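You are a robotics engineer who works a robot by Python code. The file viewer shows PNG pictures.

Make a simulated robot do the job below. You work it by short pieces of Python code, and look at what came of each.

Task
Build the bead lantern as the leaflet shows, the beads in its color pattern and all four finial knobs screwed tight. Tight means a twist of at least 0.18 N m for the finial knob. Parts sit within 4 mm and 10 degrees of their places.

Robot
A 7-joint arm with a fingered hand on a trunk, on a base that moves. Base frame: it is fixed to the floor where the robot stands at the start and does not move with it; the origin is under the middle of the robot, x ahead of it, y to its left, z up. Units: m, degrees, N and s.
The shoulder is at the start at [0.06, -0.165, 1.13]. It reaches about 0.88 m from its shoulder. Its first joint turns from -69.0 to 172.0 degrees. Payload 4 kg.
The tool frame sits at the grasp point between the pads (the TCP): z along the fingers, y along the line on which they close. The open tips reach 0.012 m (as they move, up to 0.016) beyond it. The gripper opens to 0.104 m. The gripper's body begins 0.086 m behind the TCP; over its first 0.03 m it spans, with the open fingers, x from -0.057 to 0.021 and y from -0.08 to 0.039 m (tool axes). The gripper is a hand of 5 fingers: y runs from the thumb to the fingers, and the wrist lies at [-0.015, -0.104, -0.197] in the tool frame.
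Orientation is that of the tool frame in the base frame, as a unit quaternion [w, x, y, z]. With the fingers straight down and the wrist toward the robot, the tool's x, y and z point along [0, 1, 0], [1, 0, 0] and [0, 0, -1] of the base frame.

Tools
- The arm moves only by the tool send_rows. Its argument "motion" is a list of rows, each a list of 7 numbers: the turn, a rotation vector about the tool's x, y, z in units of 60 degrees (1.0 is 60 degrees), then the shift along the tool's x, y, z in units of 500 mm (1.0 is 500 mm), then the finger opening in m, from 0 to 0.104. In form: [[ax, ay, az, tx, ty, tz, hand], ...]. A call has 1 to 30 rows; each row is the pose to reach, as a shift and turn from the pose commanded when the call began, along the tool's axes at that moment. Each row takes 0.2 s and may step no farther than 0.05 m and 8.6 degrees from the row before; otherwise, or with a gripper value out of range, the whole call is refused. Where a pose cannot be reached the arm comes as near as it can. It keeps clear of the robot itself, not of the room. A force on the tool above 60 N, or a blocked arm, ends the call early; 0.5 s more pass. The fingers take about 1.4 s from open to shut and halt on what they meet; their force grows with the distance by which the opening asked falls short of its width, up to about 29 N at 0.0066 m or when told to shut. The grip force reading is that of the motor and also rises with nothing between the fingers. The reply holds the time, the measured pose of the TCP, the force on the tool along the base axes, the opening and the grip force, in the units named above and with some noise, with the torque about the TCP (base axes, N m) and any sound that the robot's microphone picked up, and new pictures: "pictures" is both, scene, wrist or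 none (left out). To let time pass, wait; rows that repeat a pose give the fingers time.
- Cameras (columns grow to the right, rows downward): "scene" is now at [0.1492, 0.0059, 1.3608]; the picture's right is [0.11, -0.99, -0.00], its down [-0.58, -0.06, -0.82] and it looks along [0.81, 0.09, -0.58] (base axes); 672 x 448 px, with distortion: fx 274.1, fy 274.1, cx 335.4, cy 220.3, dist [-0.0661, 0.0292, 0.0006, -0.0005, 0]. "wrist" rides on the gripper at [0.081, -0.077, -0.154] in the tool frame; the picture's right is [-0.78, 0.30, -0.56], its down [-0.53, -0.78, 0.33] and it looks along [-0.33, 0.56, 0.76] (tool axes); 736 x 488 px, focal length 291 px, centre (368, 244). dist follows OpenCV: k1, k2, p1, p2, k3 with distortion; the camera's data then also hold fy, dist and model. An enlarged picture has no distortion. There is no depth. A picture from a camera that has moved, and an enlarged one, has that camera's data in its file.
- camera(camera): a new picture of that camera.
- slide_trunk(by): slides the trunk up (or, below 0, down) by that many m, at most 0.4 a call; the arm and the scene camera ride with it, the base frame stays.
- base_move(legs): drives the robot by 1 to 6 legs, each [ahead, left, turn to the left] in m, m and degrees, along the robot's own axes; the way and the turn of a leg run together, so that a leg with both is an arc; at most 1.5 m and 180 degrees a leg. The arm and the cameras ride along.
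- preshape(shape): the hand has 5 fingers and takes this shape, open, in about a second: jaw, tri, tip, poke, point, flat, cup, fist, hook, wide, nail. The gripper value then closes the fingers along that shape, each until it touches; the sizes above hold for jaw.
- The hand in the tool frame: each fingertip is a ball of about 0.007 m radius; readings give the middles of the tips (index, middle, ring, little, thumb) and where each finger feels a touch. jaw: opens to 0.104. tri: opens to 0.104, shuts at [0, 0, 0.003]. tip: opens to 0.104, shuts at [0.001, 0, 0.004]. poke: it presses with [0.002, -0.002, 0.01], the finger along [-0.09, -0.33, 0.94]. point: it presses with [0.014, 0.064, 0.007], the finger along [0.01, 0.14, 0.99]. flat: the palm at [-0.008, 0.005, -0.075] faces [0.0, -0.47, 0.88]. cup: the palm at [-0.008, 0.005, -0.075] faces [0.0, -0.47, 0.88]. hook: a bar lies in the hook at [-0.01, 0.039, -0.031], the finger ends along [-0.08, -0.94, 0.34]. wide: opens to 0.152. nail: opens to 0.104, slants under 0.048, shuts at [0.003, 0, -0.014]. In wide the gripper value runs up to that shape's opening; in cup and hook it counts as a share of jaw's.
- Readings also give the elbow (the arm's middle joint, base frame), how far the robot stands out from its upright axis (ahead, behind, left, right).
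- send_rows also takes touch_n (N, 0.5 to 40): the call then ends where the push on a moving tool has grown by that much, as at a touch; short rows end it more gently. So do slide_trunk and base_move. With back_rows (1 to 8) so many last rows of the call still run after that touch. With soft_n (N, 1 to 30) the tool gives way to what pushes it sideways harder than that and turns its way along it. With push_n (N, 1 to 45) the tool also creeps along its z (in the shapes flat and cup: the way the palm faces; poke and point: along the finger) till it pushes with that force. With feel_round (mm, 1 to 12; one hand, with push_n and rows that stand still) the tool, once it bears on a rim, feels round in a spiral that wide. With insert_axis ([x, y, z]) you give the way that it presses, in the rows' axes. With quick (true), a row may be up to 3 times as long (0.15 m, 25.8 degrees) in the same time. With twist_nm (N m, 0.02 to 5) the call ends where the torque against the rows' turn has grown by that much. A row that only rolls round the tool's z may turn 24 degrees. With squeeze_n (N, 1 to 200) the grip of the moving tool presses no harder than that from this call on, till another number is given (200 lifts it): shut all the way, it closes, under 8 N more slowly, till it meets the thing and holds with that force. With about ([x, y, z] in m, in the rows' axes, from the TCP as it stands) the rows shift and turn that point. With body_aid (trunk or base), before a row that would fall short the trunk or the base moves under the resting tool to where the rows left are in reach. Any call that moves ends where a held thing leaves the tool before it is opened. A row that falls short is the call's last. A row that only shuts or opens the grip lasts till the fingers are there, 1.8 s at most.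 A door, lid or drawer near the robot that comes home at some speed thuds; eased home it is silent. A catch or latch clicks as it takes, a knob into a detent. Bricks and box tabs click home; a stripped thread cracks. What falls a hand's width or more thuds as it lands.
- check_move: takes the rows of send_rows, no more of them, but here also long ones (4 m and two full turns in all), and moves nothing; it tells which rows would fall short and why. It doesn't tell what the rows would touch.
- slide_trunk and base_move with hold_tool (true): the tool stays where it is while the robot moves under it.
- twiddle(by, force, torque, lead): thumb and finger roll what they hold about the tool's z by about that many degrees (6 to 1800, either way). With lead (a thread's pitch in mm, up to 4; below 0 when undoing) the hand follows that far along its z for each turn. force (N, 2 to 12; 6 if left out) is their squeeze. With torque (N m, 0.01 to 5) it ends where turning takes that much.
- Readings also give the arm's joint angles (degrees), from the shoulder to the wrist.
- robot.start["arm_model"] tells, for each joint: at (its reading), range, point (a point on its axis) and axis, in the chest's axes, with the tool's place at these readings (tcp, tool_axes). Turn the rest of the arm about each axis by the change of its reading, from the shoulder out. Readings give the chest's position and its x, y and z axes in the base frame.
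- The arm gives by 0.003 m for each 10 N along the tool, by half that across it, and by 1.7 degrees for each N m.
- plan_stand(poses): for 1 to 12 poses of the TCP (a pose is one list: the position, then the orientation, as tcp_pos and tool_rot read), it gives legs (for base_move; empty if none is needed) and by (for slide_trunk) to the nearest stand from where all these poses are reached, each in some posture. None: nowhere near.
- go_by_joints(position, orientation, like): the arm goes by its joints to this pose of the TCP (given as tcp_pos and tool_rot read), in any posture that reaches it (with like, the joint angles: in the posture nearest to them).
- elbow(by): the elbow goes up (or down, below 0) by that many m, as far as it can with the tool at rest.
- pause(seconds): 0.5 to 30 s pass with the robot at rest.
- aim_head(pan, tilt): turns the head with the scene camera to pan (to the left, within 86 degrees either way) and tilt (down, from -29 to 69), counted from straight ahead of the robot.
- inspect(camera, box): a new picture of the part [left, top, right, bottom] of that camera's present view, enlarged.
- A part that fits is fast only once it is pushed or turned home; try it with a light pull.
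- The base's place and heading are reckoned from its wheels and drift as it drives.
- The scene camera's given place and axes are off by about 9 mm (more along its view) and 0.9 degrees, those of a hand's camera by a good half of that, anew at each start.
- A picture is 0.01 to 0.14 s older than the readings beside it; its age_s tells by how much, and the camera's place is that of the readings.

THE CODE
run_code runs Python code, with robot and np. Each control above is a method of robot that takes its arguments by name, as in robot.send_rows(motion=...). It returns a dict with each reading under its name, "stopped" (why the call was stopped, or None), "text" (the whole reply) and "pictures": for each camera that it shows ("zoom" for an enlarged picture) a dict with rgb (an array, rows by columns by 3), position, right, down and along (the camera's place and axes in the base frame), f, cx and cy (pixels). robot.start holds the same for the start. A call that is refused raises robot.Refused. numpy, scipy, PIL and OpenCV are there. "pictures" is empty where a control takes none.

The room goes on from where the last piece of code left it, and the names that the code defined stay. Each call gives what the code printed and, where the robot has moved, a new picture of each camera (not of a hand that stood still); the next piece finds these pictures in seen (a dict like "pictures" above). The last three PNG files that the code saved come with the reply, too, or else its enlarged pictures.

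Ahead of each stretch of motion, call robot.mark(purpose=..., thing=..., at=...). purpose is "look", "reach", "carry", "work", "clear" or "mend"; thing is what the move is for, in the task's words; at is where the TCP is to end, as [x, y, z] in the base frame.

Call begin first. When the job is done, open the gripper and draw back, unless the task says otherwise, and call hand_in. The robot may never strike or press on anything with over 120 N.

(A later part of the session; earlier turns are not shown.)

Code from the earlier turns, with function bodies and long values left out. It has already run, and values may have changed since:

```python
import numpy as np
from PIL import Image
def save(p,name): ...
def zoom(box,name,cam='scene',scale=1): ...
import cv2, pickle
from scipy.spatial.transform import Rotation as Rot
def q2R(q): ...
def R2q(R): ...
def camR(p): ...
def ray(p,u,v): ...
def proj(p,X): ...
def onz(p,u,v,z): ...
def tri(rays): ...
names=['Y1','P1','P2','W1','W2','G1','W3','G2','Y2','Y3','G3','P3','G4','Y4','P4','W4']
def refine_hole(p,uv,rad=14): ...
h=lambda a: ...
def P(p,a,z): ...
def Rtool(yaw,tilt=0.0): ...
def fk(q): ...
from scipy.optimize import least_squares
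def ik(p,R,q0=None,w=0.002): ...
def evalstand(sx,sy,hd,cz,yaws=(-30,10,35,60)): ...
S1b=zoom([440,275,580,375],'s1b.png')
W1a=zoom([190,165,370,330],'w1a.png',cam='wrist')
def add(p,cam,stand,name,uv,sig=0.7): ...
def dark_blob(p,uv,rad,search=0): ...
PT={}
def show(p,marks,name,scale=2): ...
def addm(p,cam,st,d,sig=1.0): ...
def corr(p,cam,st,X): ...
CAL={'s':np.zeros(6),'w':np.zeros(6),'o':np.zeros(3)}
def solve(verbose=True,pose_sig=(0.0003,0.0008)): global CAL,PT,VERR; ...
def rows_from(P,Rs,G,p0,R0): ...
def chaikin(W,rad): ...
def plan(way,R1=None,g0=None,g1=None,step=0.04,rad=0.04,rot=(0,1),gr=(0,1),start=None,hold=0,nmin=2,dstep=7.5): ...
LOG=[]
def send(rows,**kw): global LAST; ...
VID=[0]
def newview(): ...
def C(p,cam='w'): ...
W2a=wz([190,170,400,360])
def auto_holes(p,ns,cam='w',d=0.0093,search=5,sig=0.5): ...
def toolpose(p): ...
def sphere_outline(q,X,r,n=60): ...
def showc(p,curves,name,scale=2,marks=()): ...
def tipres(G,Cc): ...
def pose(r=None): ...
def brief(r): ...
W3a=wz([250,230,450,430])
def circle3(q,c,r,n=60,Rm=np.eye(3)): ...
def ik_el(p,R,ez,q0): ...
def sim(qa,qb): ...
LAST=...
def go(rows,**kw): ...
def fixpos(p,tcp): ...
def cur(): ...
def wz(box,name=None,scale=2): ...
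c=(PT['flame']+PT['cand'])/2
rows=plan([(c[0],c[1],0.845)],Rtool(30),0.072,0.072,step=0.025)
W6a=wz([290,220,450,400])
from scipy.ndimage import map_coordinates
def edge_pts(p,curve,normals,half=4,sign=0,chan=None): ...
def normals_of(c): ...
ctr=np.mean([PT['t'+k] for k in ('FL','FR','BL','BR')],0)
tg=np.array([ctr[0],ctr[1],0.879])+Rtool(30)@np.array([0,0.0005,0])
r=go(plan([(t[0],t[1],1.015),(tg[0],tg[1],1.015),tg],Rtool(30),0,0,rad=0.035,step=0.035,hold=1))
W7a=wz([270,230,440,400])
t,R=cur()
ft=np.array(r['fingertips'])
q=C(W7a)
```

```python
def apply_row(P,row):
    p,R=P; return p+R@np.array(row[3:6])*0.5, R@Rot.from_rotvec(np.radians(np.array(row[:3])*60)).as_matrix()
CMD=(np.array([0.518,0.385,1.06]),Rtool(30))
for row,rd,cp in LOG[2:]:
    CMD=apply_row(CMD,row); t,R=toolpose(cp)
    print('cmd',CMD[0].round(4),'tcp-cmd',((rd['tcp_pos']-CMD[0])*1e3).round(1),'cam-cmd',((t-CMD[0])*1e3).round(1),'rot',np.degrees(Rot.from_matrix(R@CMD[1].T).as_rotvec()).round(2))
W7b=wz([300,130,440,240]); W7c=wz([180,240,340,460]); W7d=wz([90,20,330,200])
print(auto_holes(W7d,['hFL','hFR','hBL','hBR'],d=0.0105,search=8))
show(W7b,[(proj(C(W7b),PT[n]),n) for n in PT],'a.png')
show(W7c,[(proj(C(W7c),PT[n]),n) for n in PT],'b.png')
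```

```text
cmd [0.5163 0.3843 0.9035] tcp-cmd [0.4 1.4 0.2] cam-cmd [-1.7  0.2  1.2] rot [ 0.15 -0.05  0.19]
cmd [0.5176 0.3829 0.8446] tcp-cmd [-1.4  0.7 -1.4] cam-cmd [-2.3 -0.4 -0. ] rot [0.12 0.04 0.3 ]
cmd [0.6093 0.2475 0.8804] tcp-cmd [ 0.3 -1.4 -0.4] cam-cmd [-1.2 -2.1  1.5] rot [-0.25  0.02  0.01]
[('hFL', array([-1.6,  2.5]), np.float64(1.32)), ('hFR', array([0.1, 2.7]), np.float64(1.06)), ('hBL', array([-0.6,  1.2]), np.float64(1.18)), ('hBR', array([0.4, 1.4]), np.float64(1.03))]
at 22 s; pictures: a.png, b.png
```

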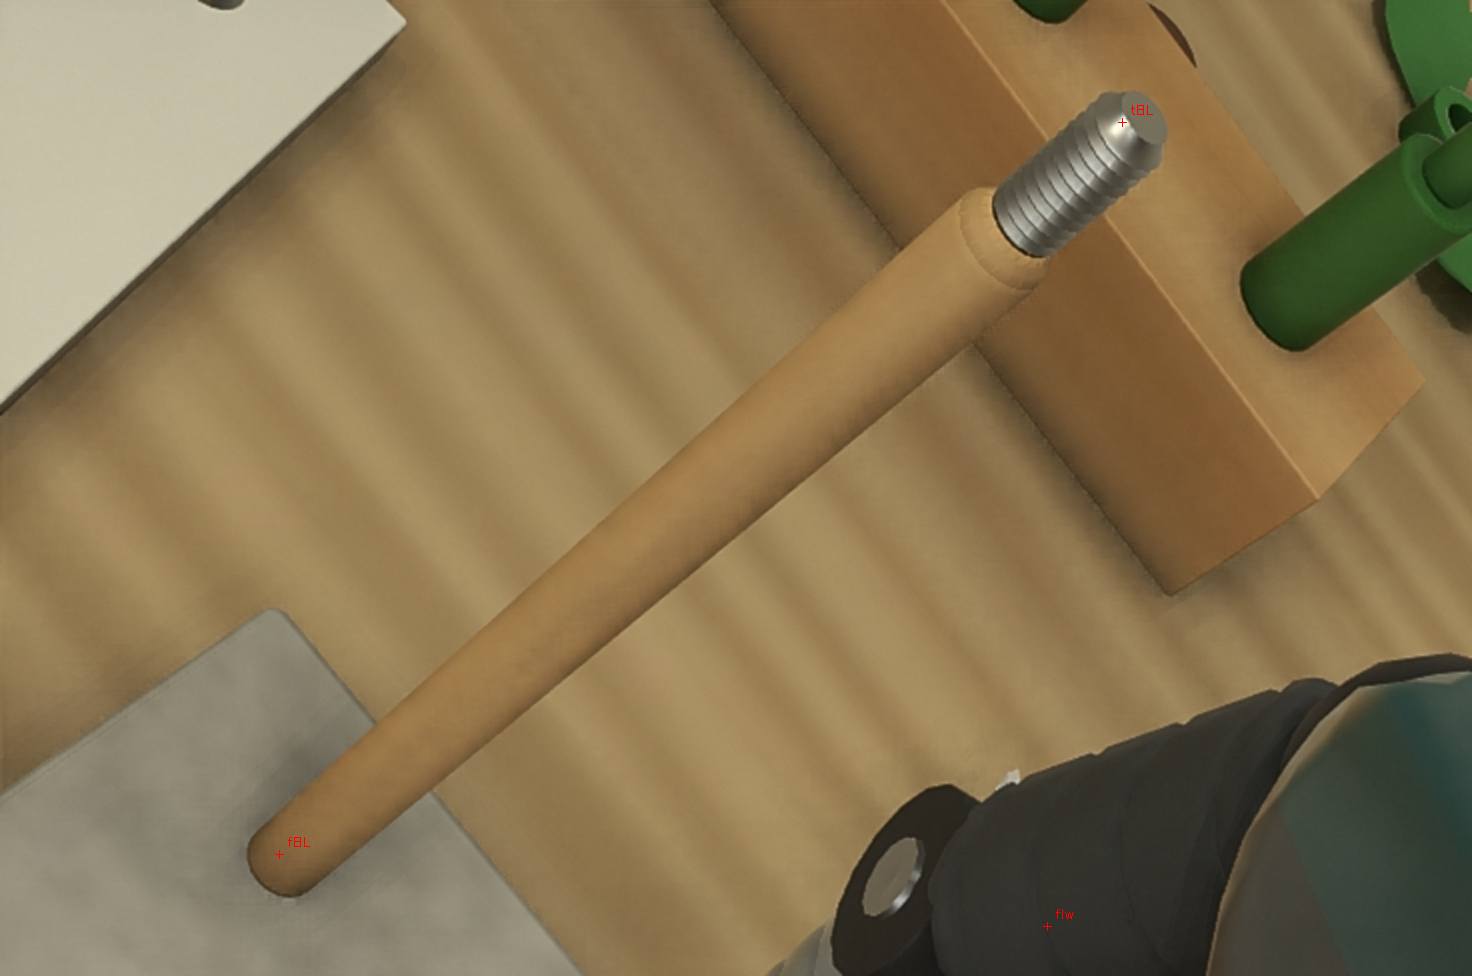

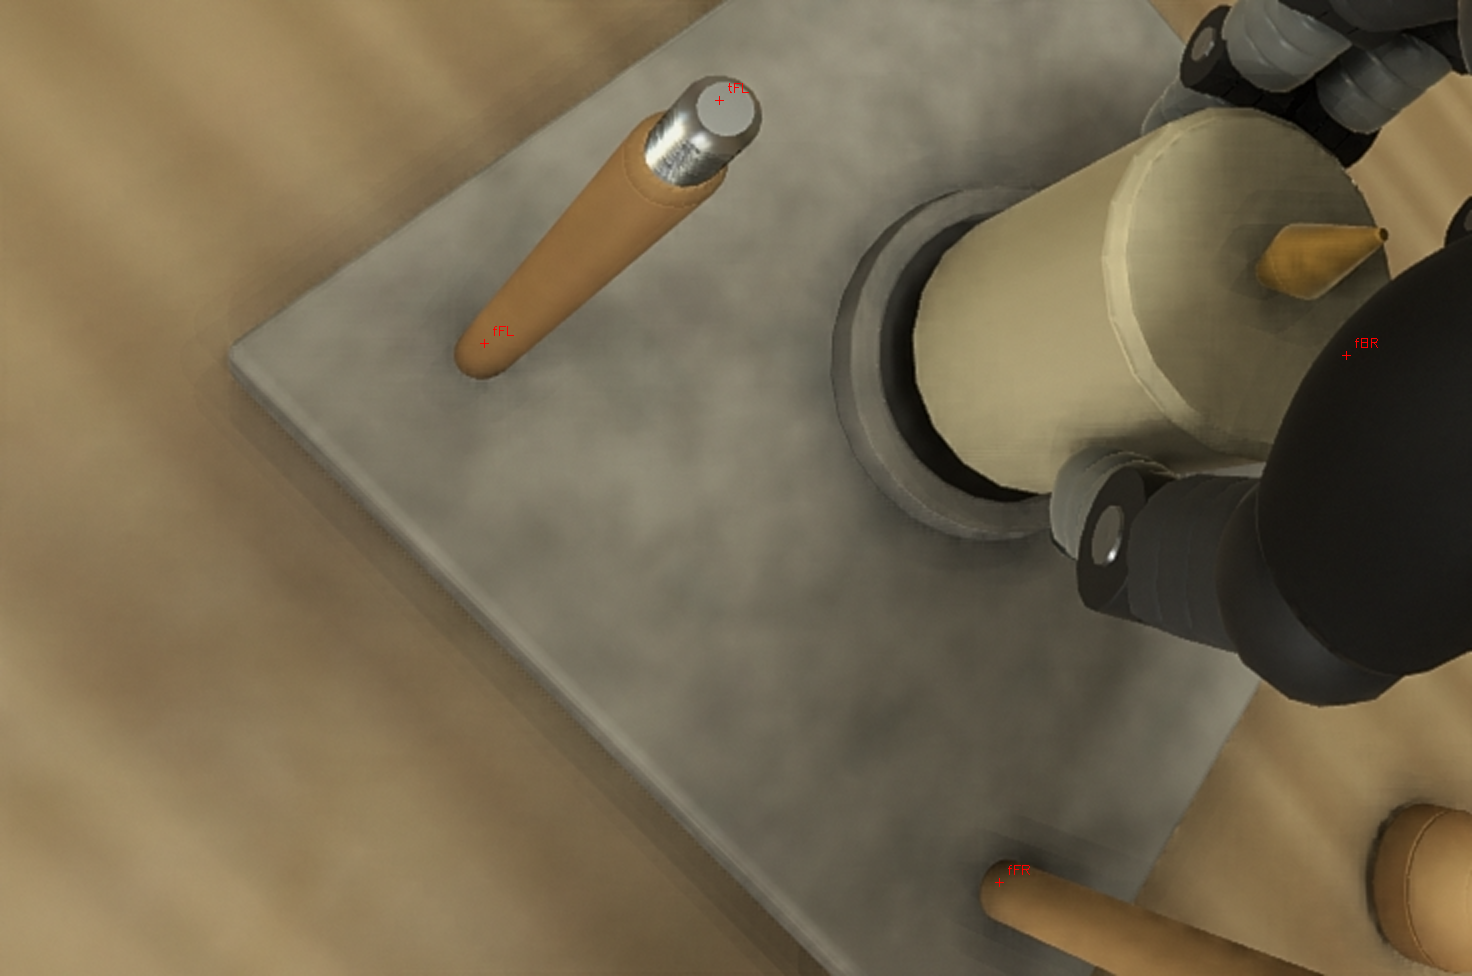

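```python
addm(W7b,'w',1,{'tBL':(1144,118),'fBL':(283,860)},1.0)
addm(W7c,'w',1,{'tFL':(725,108),'fFL':(483,351),'fFR':(1004,891)},1.0)
sd=solve(pose_sig=(0.0006,0.001))
for n in ['tFL','tFR','tBL','tBR','fFL','hFL','G4','W1']: print(n,PT[n].round(4),(sd[n]*1e3).round(1))
def CV(p):
    """camera corrected by the mount error and its own view error"""
    e=VERR.get(('w',1,p['vid']),np.zeros(6)); return corr(p,'w',1,{**CAL,'w':CAL['w']+e})
ctr=np.mean([PT['t'+k] for k in ('FL','FR','BL','BR')],0)
t,R=cur(); q=CV(W7a)
def fit_circle(p,q,c0,r,arc=None,half=8,free_r=False,it=3,Rm=np.eye(3),sign=0,thr=2):
    c=np.array(c0,float)
    for k in range(it):
        cv=circle3(q,c,r,120,Rm); n=normals_of(cv); e=edge_pts(p,cv,n,half if k==0 else max(3,half/2),sign)
        ok=np.isfinite(e[:,0])&(e[:,1]>thr)
        if arc is not None: ok&=arc(cv,n)
        pts=cv[ok]+e[ok,:1]*n[ok]
        def f(x):
            cc=circle3(q,c+[x[0],x[1],0],r+(x[2] if free_r else 0),120,Rm)[ok]
            return np.r_[np.sum((cc-pts)*n[ok],1),x[2]*1]
        s=least_squares(f,np.zeros(3),loss='cauchy',f_scale=0.7,x_scale=1e-3); c=c+[s.x[0],s.x[1],0]; r=r+(s.x[2] if free_r else 0)
    return c,r,ok.sum(),np.median(np.abs(s.fun))
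left=lambda cv,n:(cv[:,0]<275)
rc=fit_circle(W7a,q,(ctr[0],ctr[1],0.827),0.0252,left,half=5,free_r=True); print('ring',rc,ctr)
cb=fit_circle(W7a,q,t+R@[0,-0.0005,0.0455],0.0235,lambda cv,n:(cv[:,0]<255)|((cv[:,0]<295)&(cv[:,1]>300)),half=5,free_r=True); print('candle bottom',cb)
showc(W7a,[circle3(q,rc[0],rc[1]),circle3(q,cb[0],cb[1])],'a.png')
```

```text
rms px 0.31
s mm [ 4.  -1.7  0.6] deg [0.3  0.02 0.4 ] sd [1.3 1.4 1.9] [0.08 0.1  0.08]
w mm [ 3.3 -6.1 -3.6] deg [ 0.39  0.18 -0.15] sd [0.8 0.8 2.3] [0.08 0.06 0.08]
odo [-2.2  0.6] -0.13
  view ('s', 0, 0) [ 0.15 -0.15  0.09] [ 0.011  0.004 -0.   ]
  view ('s', 1, 0) [-0.11  0.13 -0.08] [-0.008 -0.003  0.004]
  view ('w', 0, 0) [ 0.   -0.02 -0.4 ] [ 0.016 -0.022  0.013]
  view ('w', 1, 0) [ 0.07 -0.02 -0.24] [-0.017 -0.032  0.023]
  view ('w', 1, 1) [ 0.46 -0.44  0.13] [ 0.011  0.045 -0.019]
  view ('w', 1, 2) [-0.36 -0.05 -0.34] [-0.014 -0.001 -0.078]
  view ('w', 1, 3) [0.25 0.52 0.41] [-0.023  0.01  -0.03 ]
  view ('w', 1, 4) [ 0.06  0.38 -0.2 ] [-0.02  -0.003  0.004]
  view ('w', 1, 6) [-0.54 -0.28  0.66] [0.052 0.005 0.088]
tFL [0.5396 0.2945 0.9489] [1.6 0.9 2.2]
tFR [0.5603 0.1806 0.9488] [1.6 0.9 2.2]
tBL [0.6536 0.3152 0.949 ] [1.7 0.9 2.2]
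tBR [0.6743 0.2012 0.9488] [1.7 1.  2.2]
fFL [0.5396 0.2946 0.8226] [1.6 0.9 2.3]
hFL [0.5751 0.4872 0.8056] [1.7 0.9 2.3]
G4 [0.6071 0.0226 0.8294] [1.6 1.1 2.3]
W1 [ 0.8094 -0.1194  0.8294] [2.  1.4 2.3]
ring (array([0.60796364, 0.24769428, 0.827     ]), np.float64(0.0252397616366347), np.int64(59), np.float64(0.24111471326473058)) [0.60693756 0.24787759 0.94887568]
candle bottom (array([0.60905755, 0.24667353, 0.83496618]), np.float64(0.023891588237255564), np.int64(50), np.float64(0.29338770179117035))
at 22 s; pictures: a.png
```

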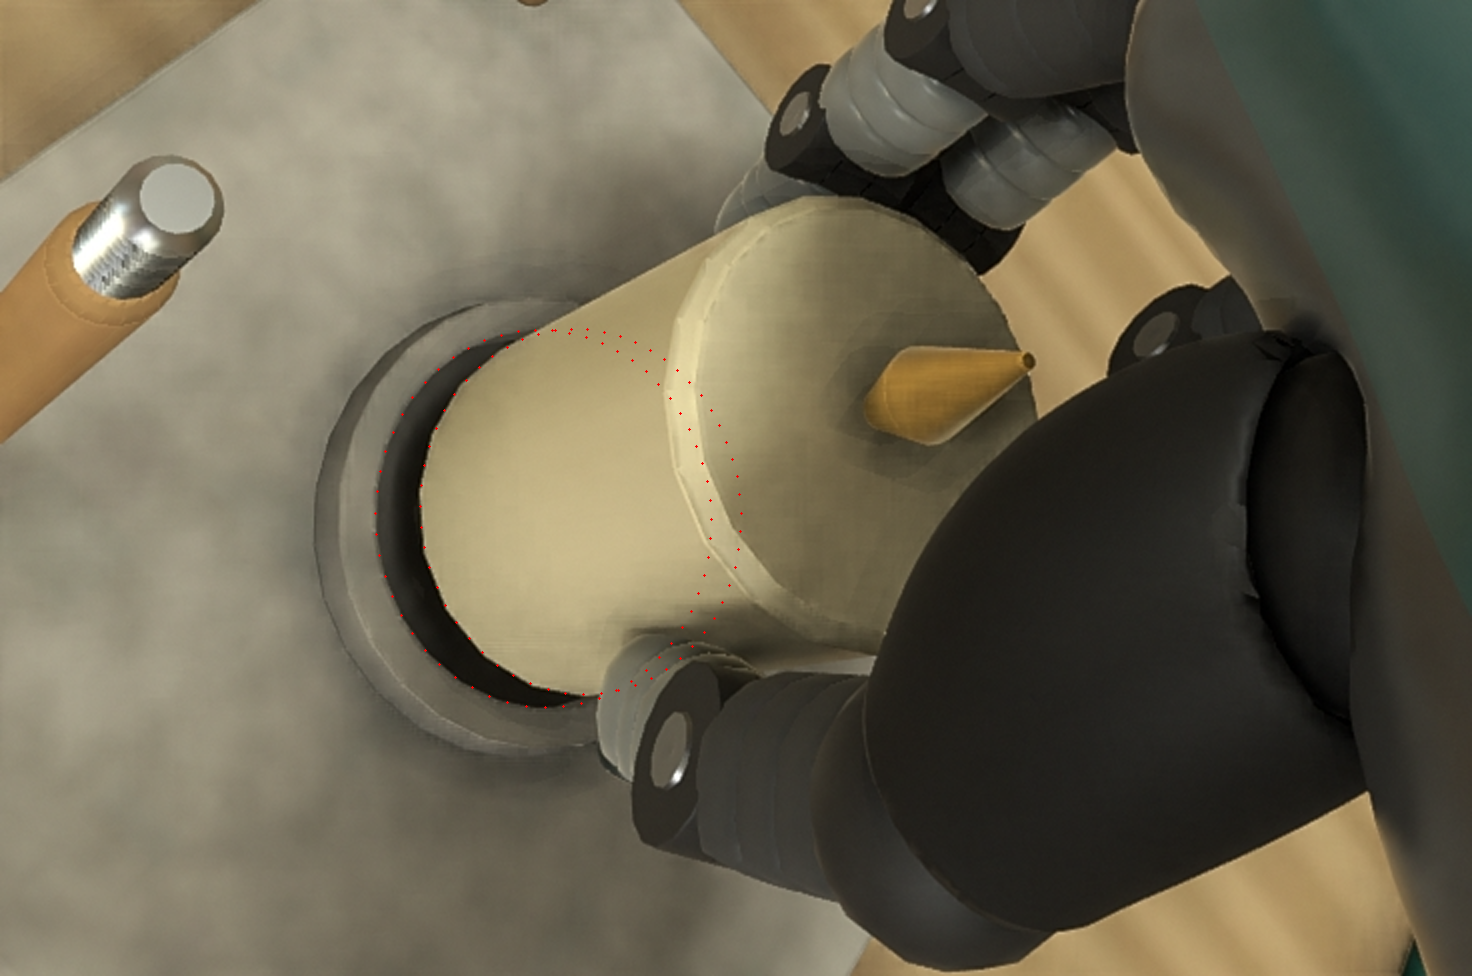

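```python
t,R=cur(); d=np.array([-0.0011,0.0011,0])
Pp=[t+d+[0,0,-dz] for dz in (0.003,0.007,0.010,0.013,0.016,0.019)]
rows=rows_from(Pp,[R]*len(Pp),[0]*len(Pp),t,R)
r=go(rows,touch_n=2.5)
newview(); W8a=wz([270,230,440,400],'a.png')
```

```text
t 23.4 pos [0.6074 0.2484 0.8676] d(tcp) [ 0.3  0.2 -0.4] yaw 29.6 zax [ 0.0007 -0.0052] F [-0.1, -0.3, -0.2] M [0.02, 0.01, 0.02] w 0.0392 gf 11.8 stop stopped in row 6: the force on the tool changed by as much as was asked; the commanded pose now lies on the row's line, as far along as the tool got
   > touch: [[0.0076, 0.0208, 0.0043], [-0.008, 0.0198, 0.0043], -, -, [0.001, -0.0255, 0.0033]]
   > joints allow a turn about the tool's z of: [120.0, -210.0]
   > stopped in row 6: the force on the tool changed by as much as was asked; the commanded pose now lies on the row's line, as far along as the tool got
   q [74.3, 41.3, -83.4, 116.3, 46.5, -71.1, 58.9] elbow [0.4654, -0.1292, 1.0619]
at 23 s; pictures: scene, wrist, a.png
```

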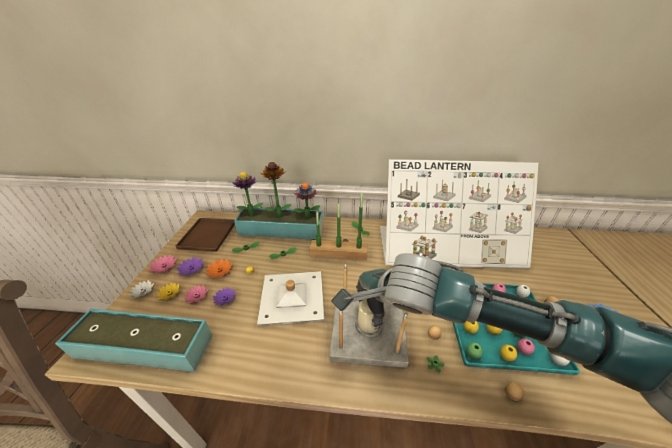

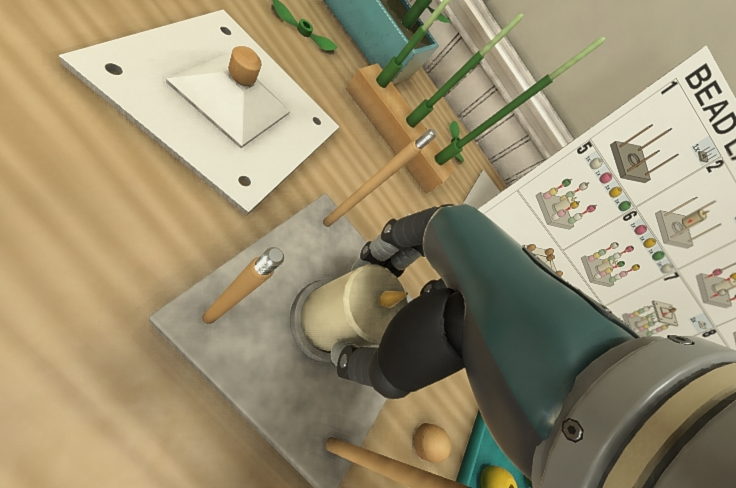

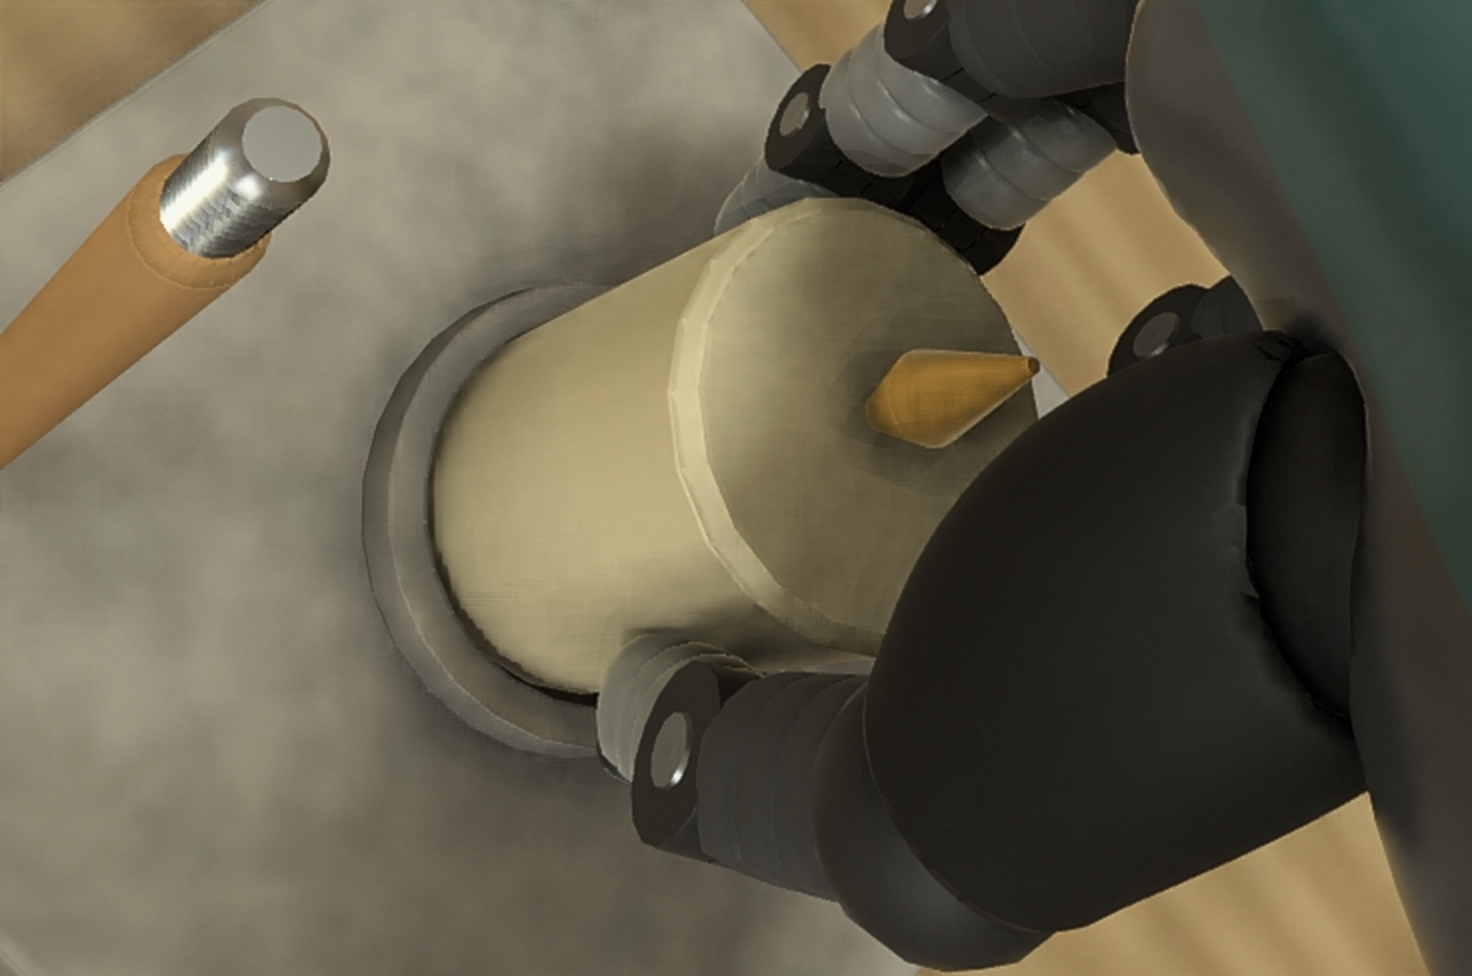

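```python
robot.mark(purpose='clear',thing='candle',at=[0.607,0.248,1.0])
t,R=cur()
rows=[[0,0,0,0,0,0,0.062]]+plan([(t[0],t[1],1.0)],Rtool(30),0.062,0.062)
r=go(rows)
r=robot.preshape(shape='tip'); LAST=r; print(r['fingertips'],r['grip_width'])
q=C(W1a); qs=C(S1b,'s')
print(tri([ray(q,662/2,25/2),ray(qs,68/2,52/2)]), tri([ray(q,243/2,585/2),ray(qs,278/2,764/2)]), tri([ray(q,975/2,958/2),ray(qs,1287/2,845/2)]))
print([onz(q,u/2,v/2,0.812).round(4) for u,v in [(662,25),(1200,400),(975,958),(243,585)]])
```

```text
t 26.2 pos [0.6067 0.247  1.0026] d(tcp) [0.3 0.4 0.3] yaw 30.0 zax [-0.0043  0.0042] F [0.6, 0.2, -0.2] M [0.03, -0.01, -0.01] w 0.0613 gf 0.1 stop None
   > joints allow a turn about the tool's z of: [150.0, -200.0]
   q [88.5, 40.9, -74.7, 116.3, 65.4, -81.4, 54.2] elbow [0.4763, -0.1274, 1.1258]
[[0.001, 0.0574, 0.0021], [-0.0088, -0.004, -0.0452], [-0.0243, -0.0067, -0.0548], [-0.0363, -0.0089, -0.0618], [-0.0002, -0.0592, 0.0025]] 0.0921
(array([0.7949144 , 0.07835805, 0.81089891]), [np.float64(0.0003941698604067143), np.float64(0.0003941698604065353)]) (array([0.58100589, 0.03893298, 0.80763506]), [np.float64(5.199789076323691e-05), np.float64(5.1997890763352535e-05)]) (array([ 0.61977749, -0.17517888,  0.81261306]), [np.float64(0.00025773643415773776), np.float64(0.0002577364341576885)])
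[array([0.7937, 0.0779, 0.812 ]), array([ 0.8311, -0.1366,  0.812 ]), array([ 0.6202, -0.1752,  0.812 ]), array([0.5797, 0.0383, 0.812 ])]
at 27 s; pictures: scene, wrist
```

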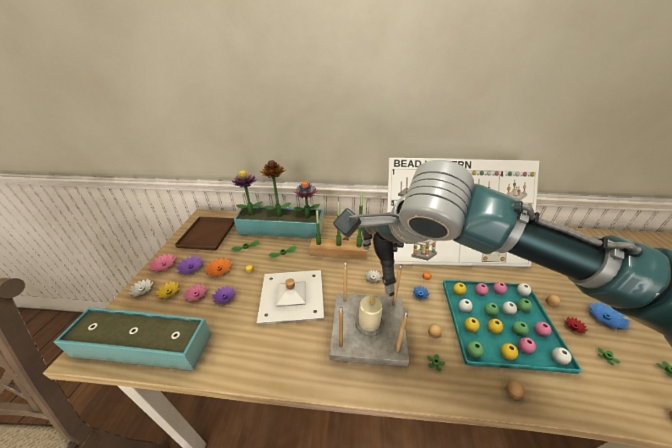

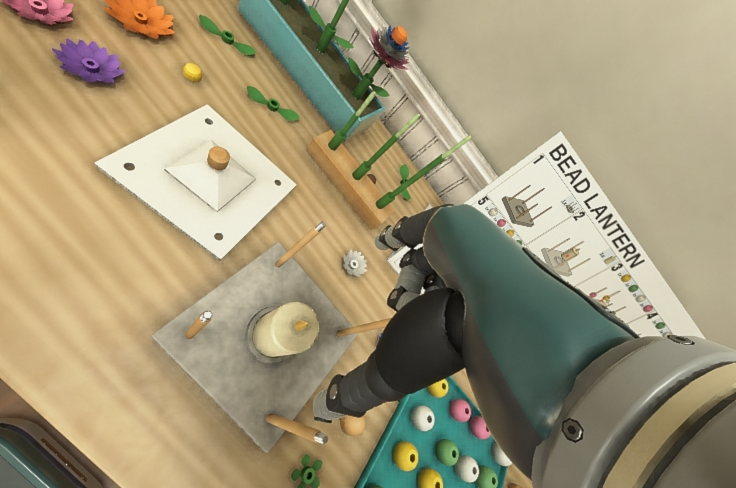

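```python
newview()
Wa=wz([160,215,400,455]); Wb=wz([350,370,530,488])
print(auto_holes(Wb,names,d=0.01))
zoom([330,190,450,320],'c.png',scale=2)
show(Wa,[(proj(C(Wa),PT[n]),n) for n in PT],'a.png')
TR=np.array([[0.7937,0.0779],[0.8311,-0.1366],[0.6202,-0.1752],[0.5810,0.0389]])
RB=0.015; HB=0.028; TILT=15
def Rb(yaw,tilt=TILT): return Rtool(yaw,tilt)
print(Rb(0)@np.array([0,0,-1.]))
def segd(p,a,b):
    u=np.clip(np.dot(p-a,b-a)/np.dot(b-a,b-a),0,1); return np.linalg.norm(p-a-u*(b-a))
def clear(n,yaw,present,half=0.028):
    c=PT[n]-[0,0,HB/2]; R=Rb(yaw); m=1
    for sgn in (1,-1):
        for dy,dz,rr in ((0,0,0.0075),(0.006,-0.012,0.009),(0.012,-0.025,0.0095)):
            s=c+R@np.array([0,sgn*(half+dy),dz])
            for o in present:
                if o!=n:
                    oc=PT[o]-[0,0,HB/2]; dd=s-oc
                    m=min(m,np.linalg.norm(dd)-rr-RB)
                    if dz==0: m=min(m,np.linalg.norm(dd[:2])-rr-RB)
            if dz==0:
                for i in range(4):
                    m=min(m,segd(s,np.r_[TR[i],0.8105],np.r_[TR[(i+1)%4],0.8105])-rr-0.002)
    return m
yaws=np.arange(-30,71,10)
print('   ',yaws)
for n in names: print(n,np.array([clear(n,y,names)*1e3 for y in yaws]).round(0))
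```

```text
[('Y1', array([-2.3, -0.5]), np.float64(1.0)), ('P1', array([-2.1,  0. ]), np.float64(1.03)), ('W2', array([-2.8, -0.1]), np.float64(1.05)), ('G1', array([-2.7,  0.4]), np.float64(1.1)), ('W3', array([-2.6,  0.7]), np.float64(1.12)), ('G2', array([-2.4,  1. ]), np.float64(1.14)), ('Y2', array([-3.3,  0.2]), np.float64(1.1))]
[ 0.         -0.25881905  0.96592583]
    [-30 -20 -10   0  10  20  30  40  50  60  70]
Y1 [ 1. -2. -3. -4. -4. -4. -3. -2.  1.  1. -1.]
P1 [-2. -4. -5. -5. -5. -5. -5. -4. -2.  1.  5.]
P2 [-4. -2. -0.  1.  1.  1. -0. -2. -4. -5. -3.]
W1 [-4. -2. -0.  1.  1.  1. -0. -2. -4. -5. -4.]
W2 [ 4.  4. -0. -2. -2. -3. -0.  4.  4.  1. -1.]
G1 [ 0. -4. -7. -7. -4. -1.  3.  8. 10.  9.  3.]
W3 [-1.  5.  3. -0. -1.  1.  4.  9. 13. 11.  6.]
G2 [ 2.  1. -1.  0.  3.  7. 11. 10.  8.  9.  9.]
Y2 [ 4.  7.  4.  0. -2. -3. -0.  4.  4.  1. -1.]
Y3 [ 4. -0. -4. -7. -7. -5. -0.  5. 10. 10.  5.]
G3 [ -1.  -6. -10. -11. -10.  -7.  -3.   1.   6.   9.   3.]
P3 [ 4.  8.  9.  6.  5.  5.  8.  8.  5.  1. -1.]
G4 [-4. -4. -3. -3. -2. -3. -3. -4. -4. -5. -4.]
Y4 [-4. -4. -4. -3. -2. -3. -4. -4. -4. -3.  1.]
P4 [  1.  -4.  -8. -10. -11.  -9.  -5.  -1.   5.  10.   8.]
W4 [-5. -4. -3. -2. -2. -2. -3. -4. -5. -4. -5.]
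at 27 s; pictures: c.png, a.png
```

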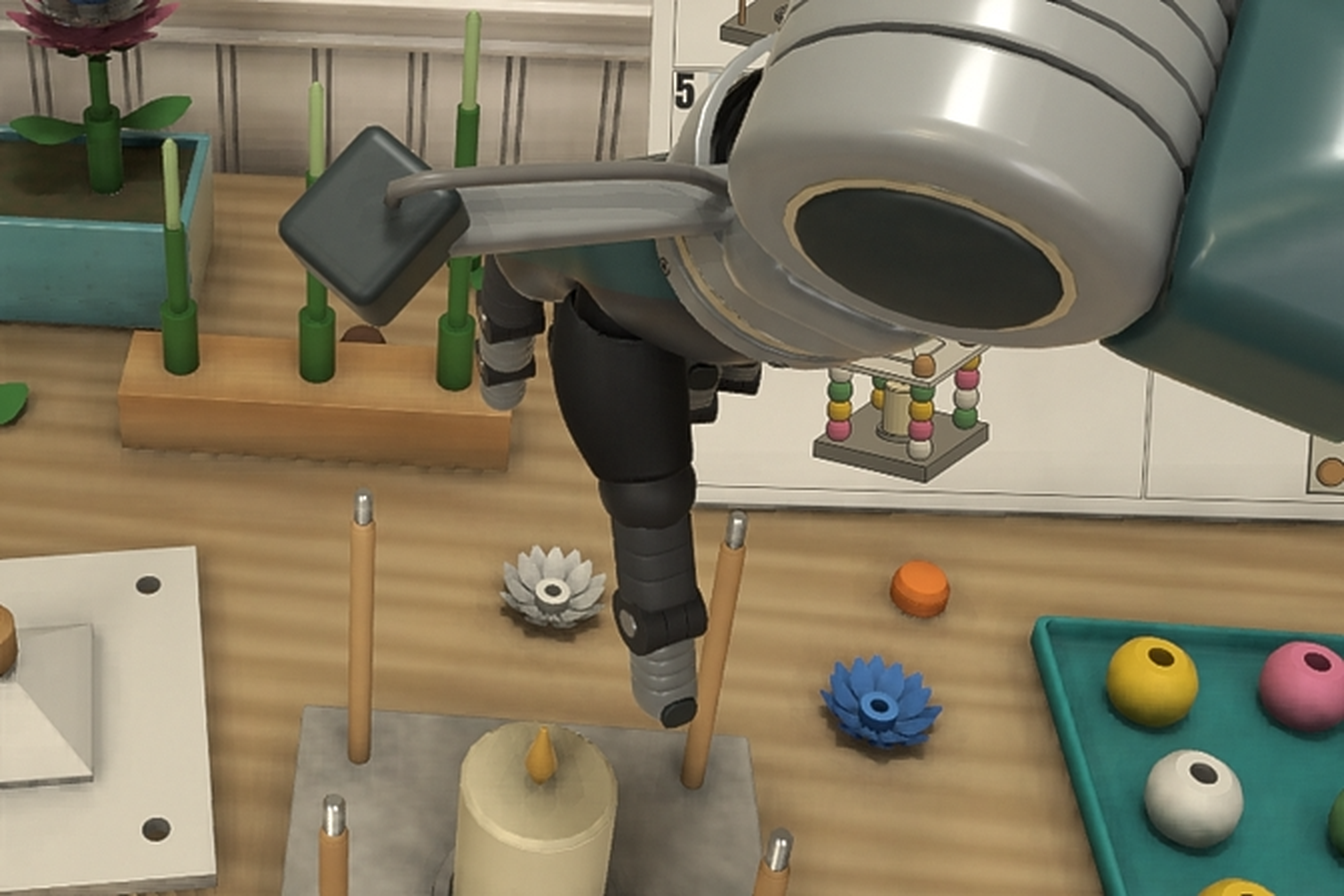

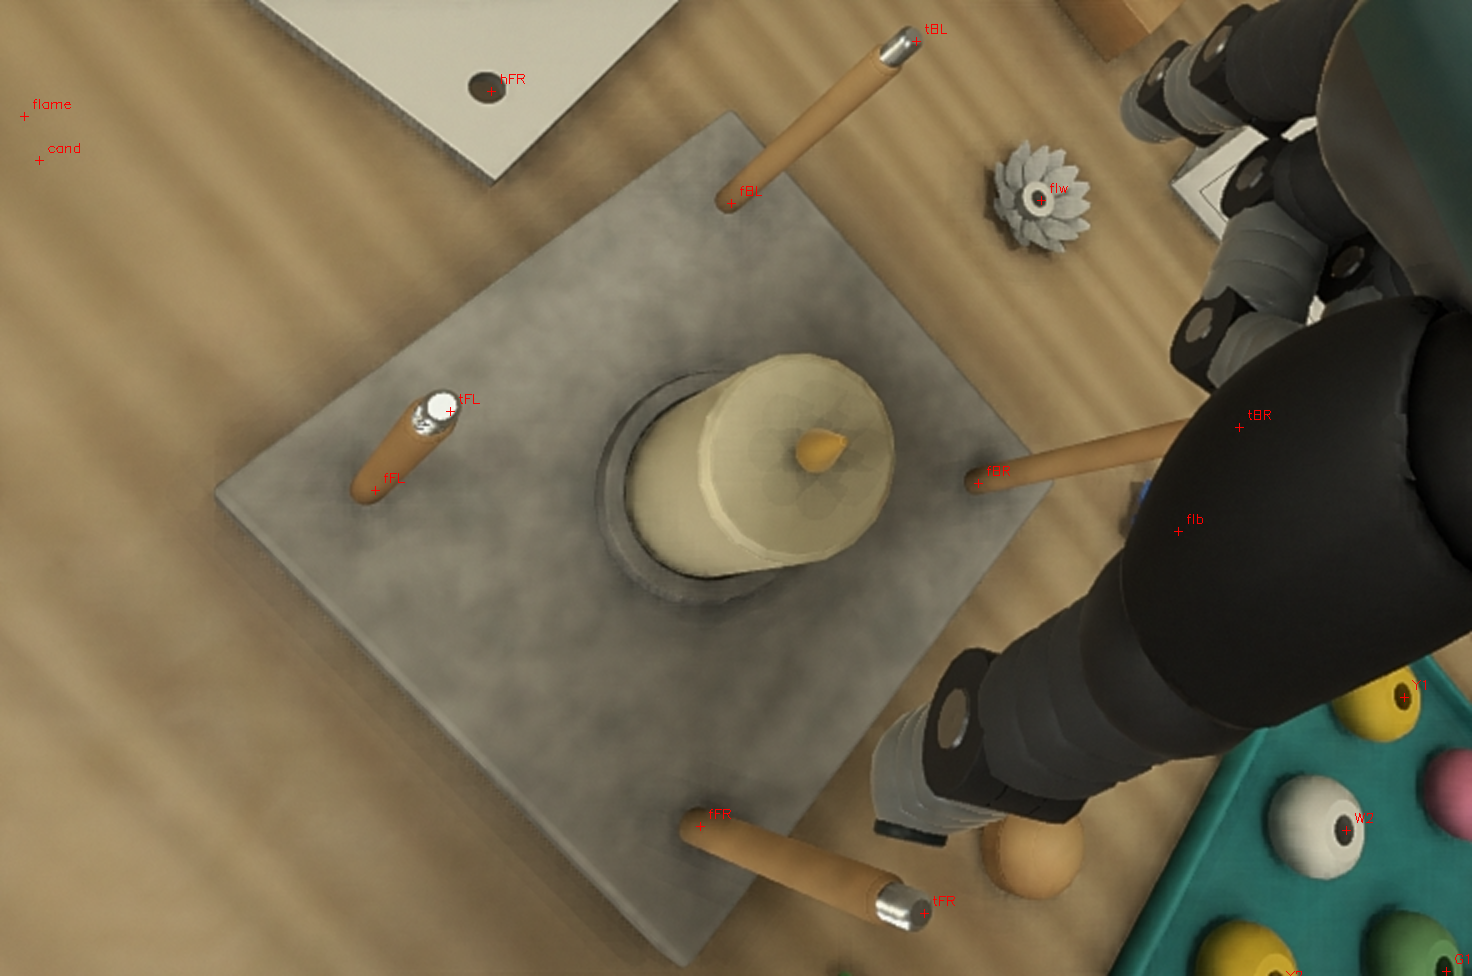

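```python
addm(Wa,'w',1,{'tFL':(442,406),'tFR':(920,911),'tBL':(910,36),'fFL':(368,487),'fBL':(728,201),'fBR':(976,481),'fFR':(697,825),'flw':(1038,198)})
Wc=wz([90,100,310,260]); print(auto_holes(Wc,['hFL','hFR','hBL','hBR'],d=0.0105,search=8))
sd=solve(False,pose_sig=(0.0006,0.001))
b=PT['Y3']-[0,0,HB/2]
robot.mark(purpose='reach',thing='yellow bead',at=[float(v) for v in b])
r=go(plan([(0.63,0.13,1.0),(b[0],b[1],0.93),(b[0],b[1],0.855)],Rb(50),0.10,0.042,rad=0.06,rot=(0.1,0.85),gr=(0,0.5)))
print(r['fingertips'])
newview()
Wa=wz([290,230,430,370]); Wb=wz([200,180,480,460])
t,R=cur(); ft=np.array(r['fingertips'])
showc(Wa,[sphere_outline(C(Wa),t+R@f,0.007) for f in ft[[0,4]]]+[sphere_outline(C(Wa),PT[n]-[0,0,0.014],0.015) for n in names],'a.png',marks=[(proj(C(Wa),PT[n]),n) for n in PT])
show(Wb,[(proj(C(Wb),PT[n]),n) for n in PT],'b.png')
```

```text
[('hFL', array([-4.4, -3.8]), np.float64(1.24)), ('hFR', array([-3.5, -2.5]), np.float64(1.07)), ('hBL', array([-2.5, -3. ]), np.float64(1.13)), ('hBR', array([-2.1, -2.1]), np.float64(1.01))]
t 29.9 pos [ 0.6775 -0.0256  0.8523] d(tcp) [ 0.1  0.2 -0.1] yaw 50.2 zax [-0.1967  0.1701] F [0.5, -0.6, -0.1] M [-0.04, 0.0, -0.04] w 0.0432 gf 0.0 stop None
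   > joints allow a turn about the tool's z of: [210.0, -80.0]
   q [63.2, 68.8, -68.4, 83.4, 113.1, -59.7, -32.5] elbow [0.357, -0.2512, 1.071]
[[0.0, 0.0279, 0.004], [-0.0093, -0.004, -0.0478], [-0.0256, -0.0081, -0.0552], [-0.0361, -0.0085, -0.0618], [-0.0002, -0.029, 0.0029]]
at 30 s; pictures: scene, wrist, a.png, b.png
```

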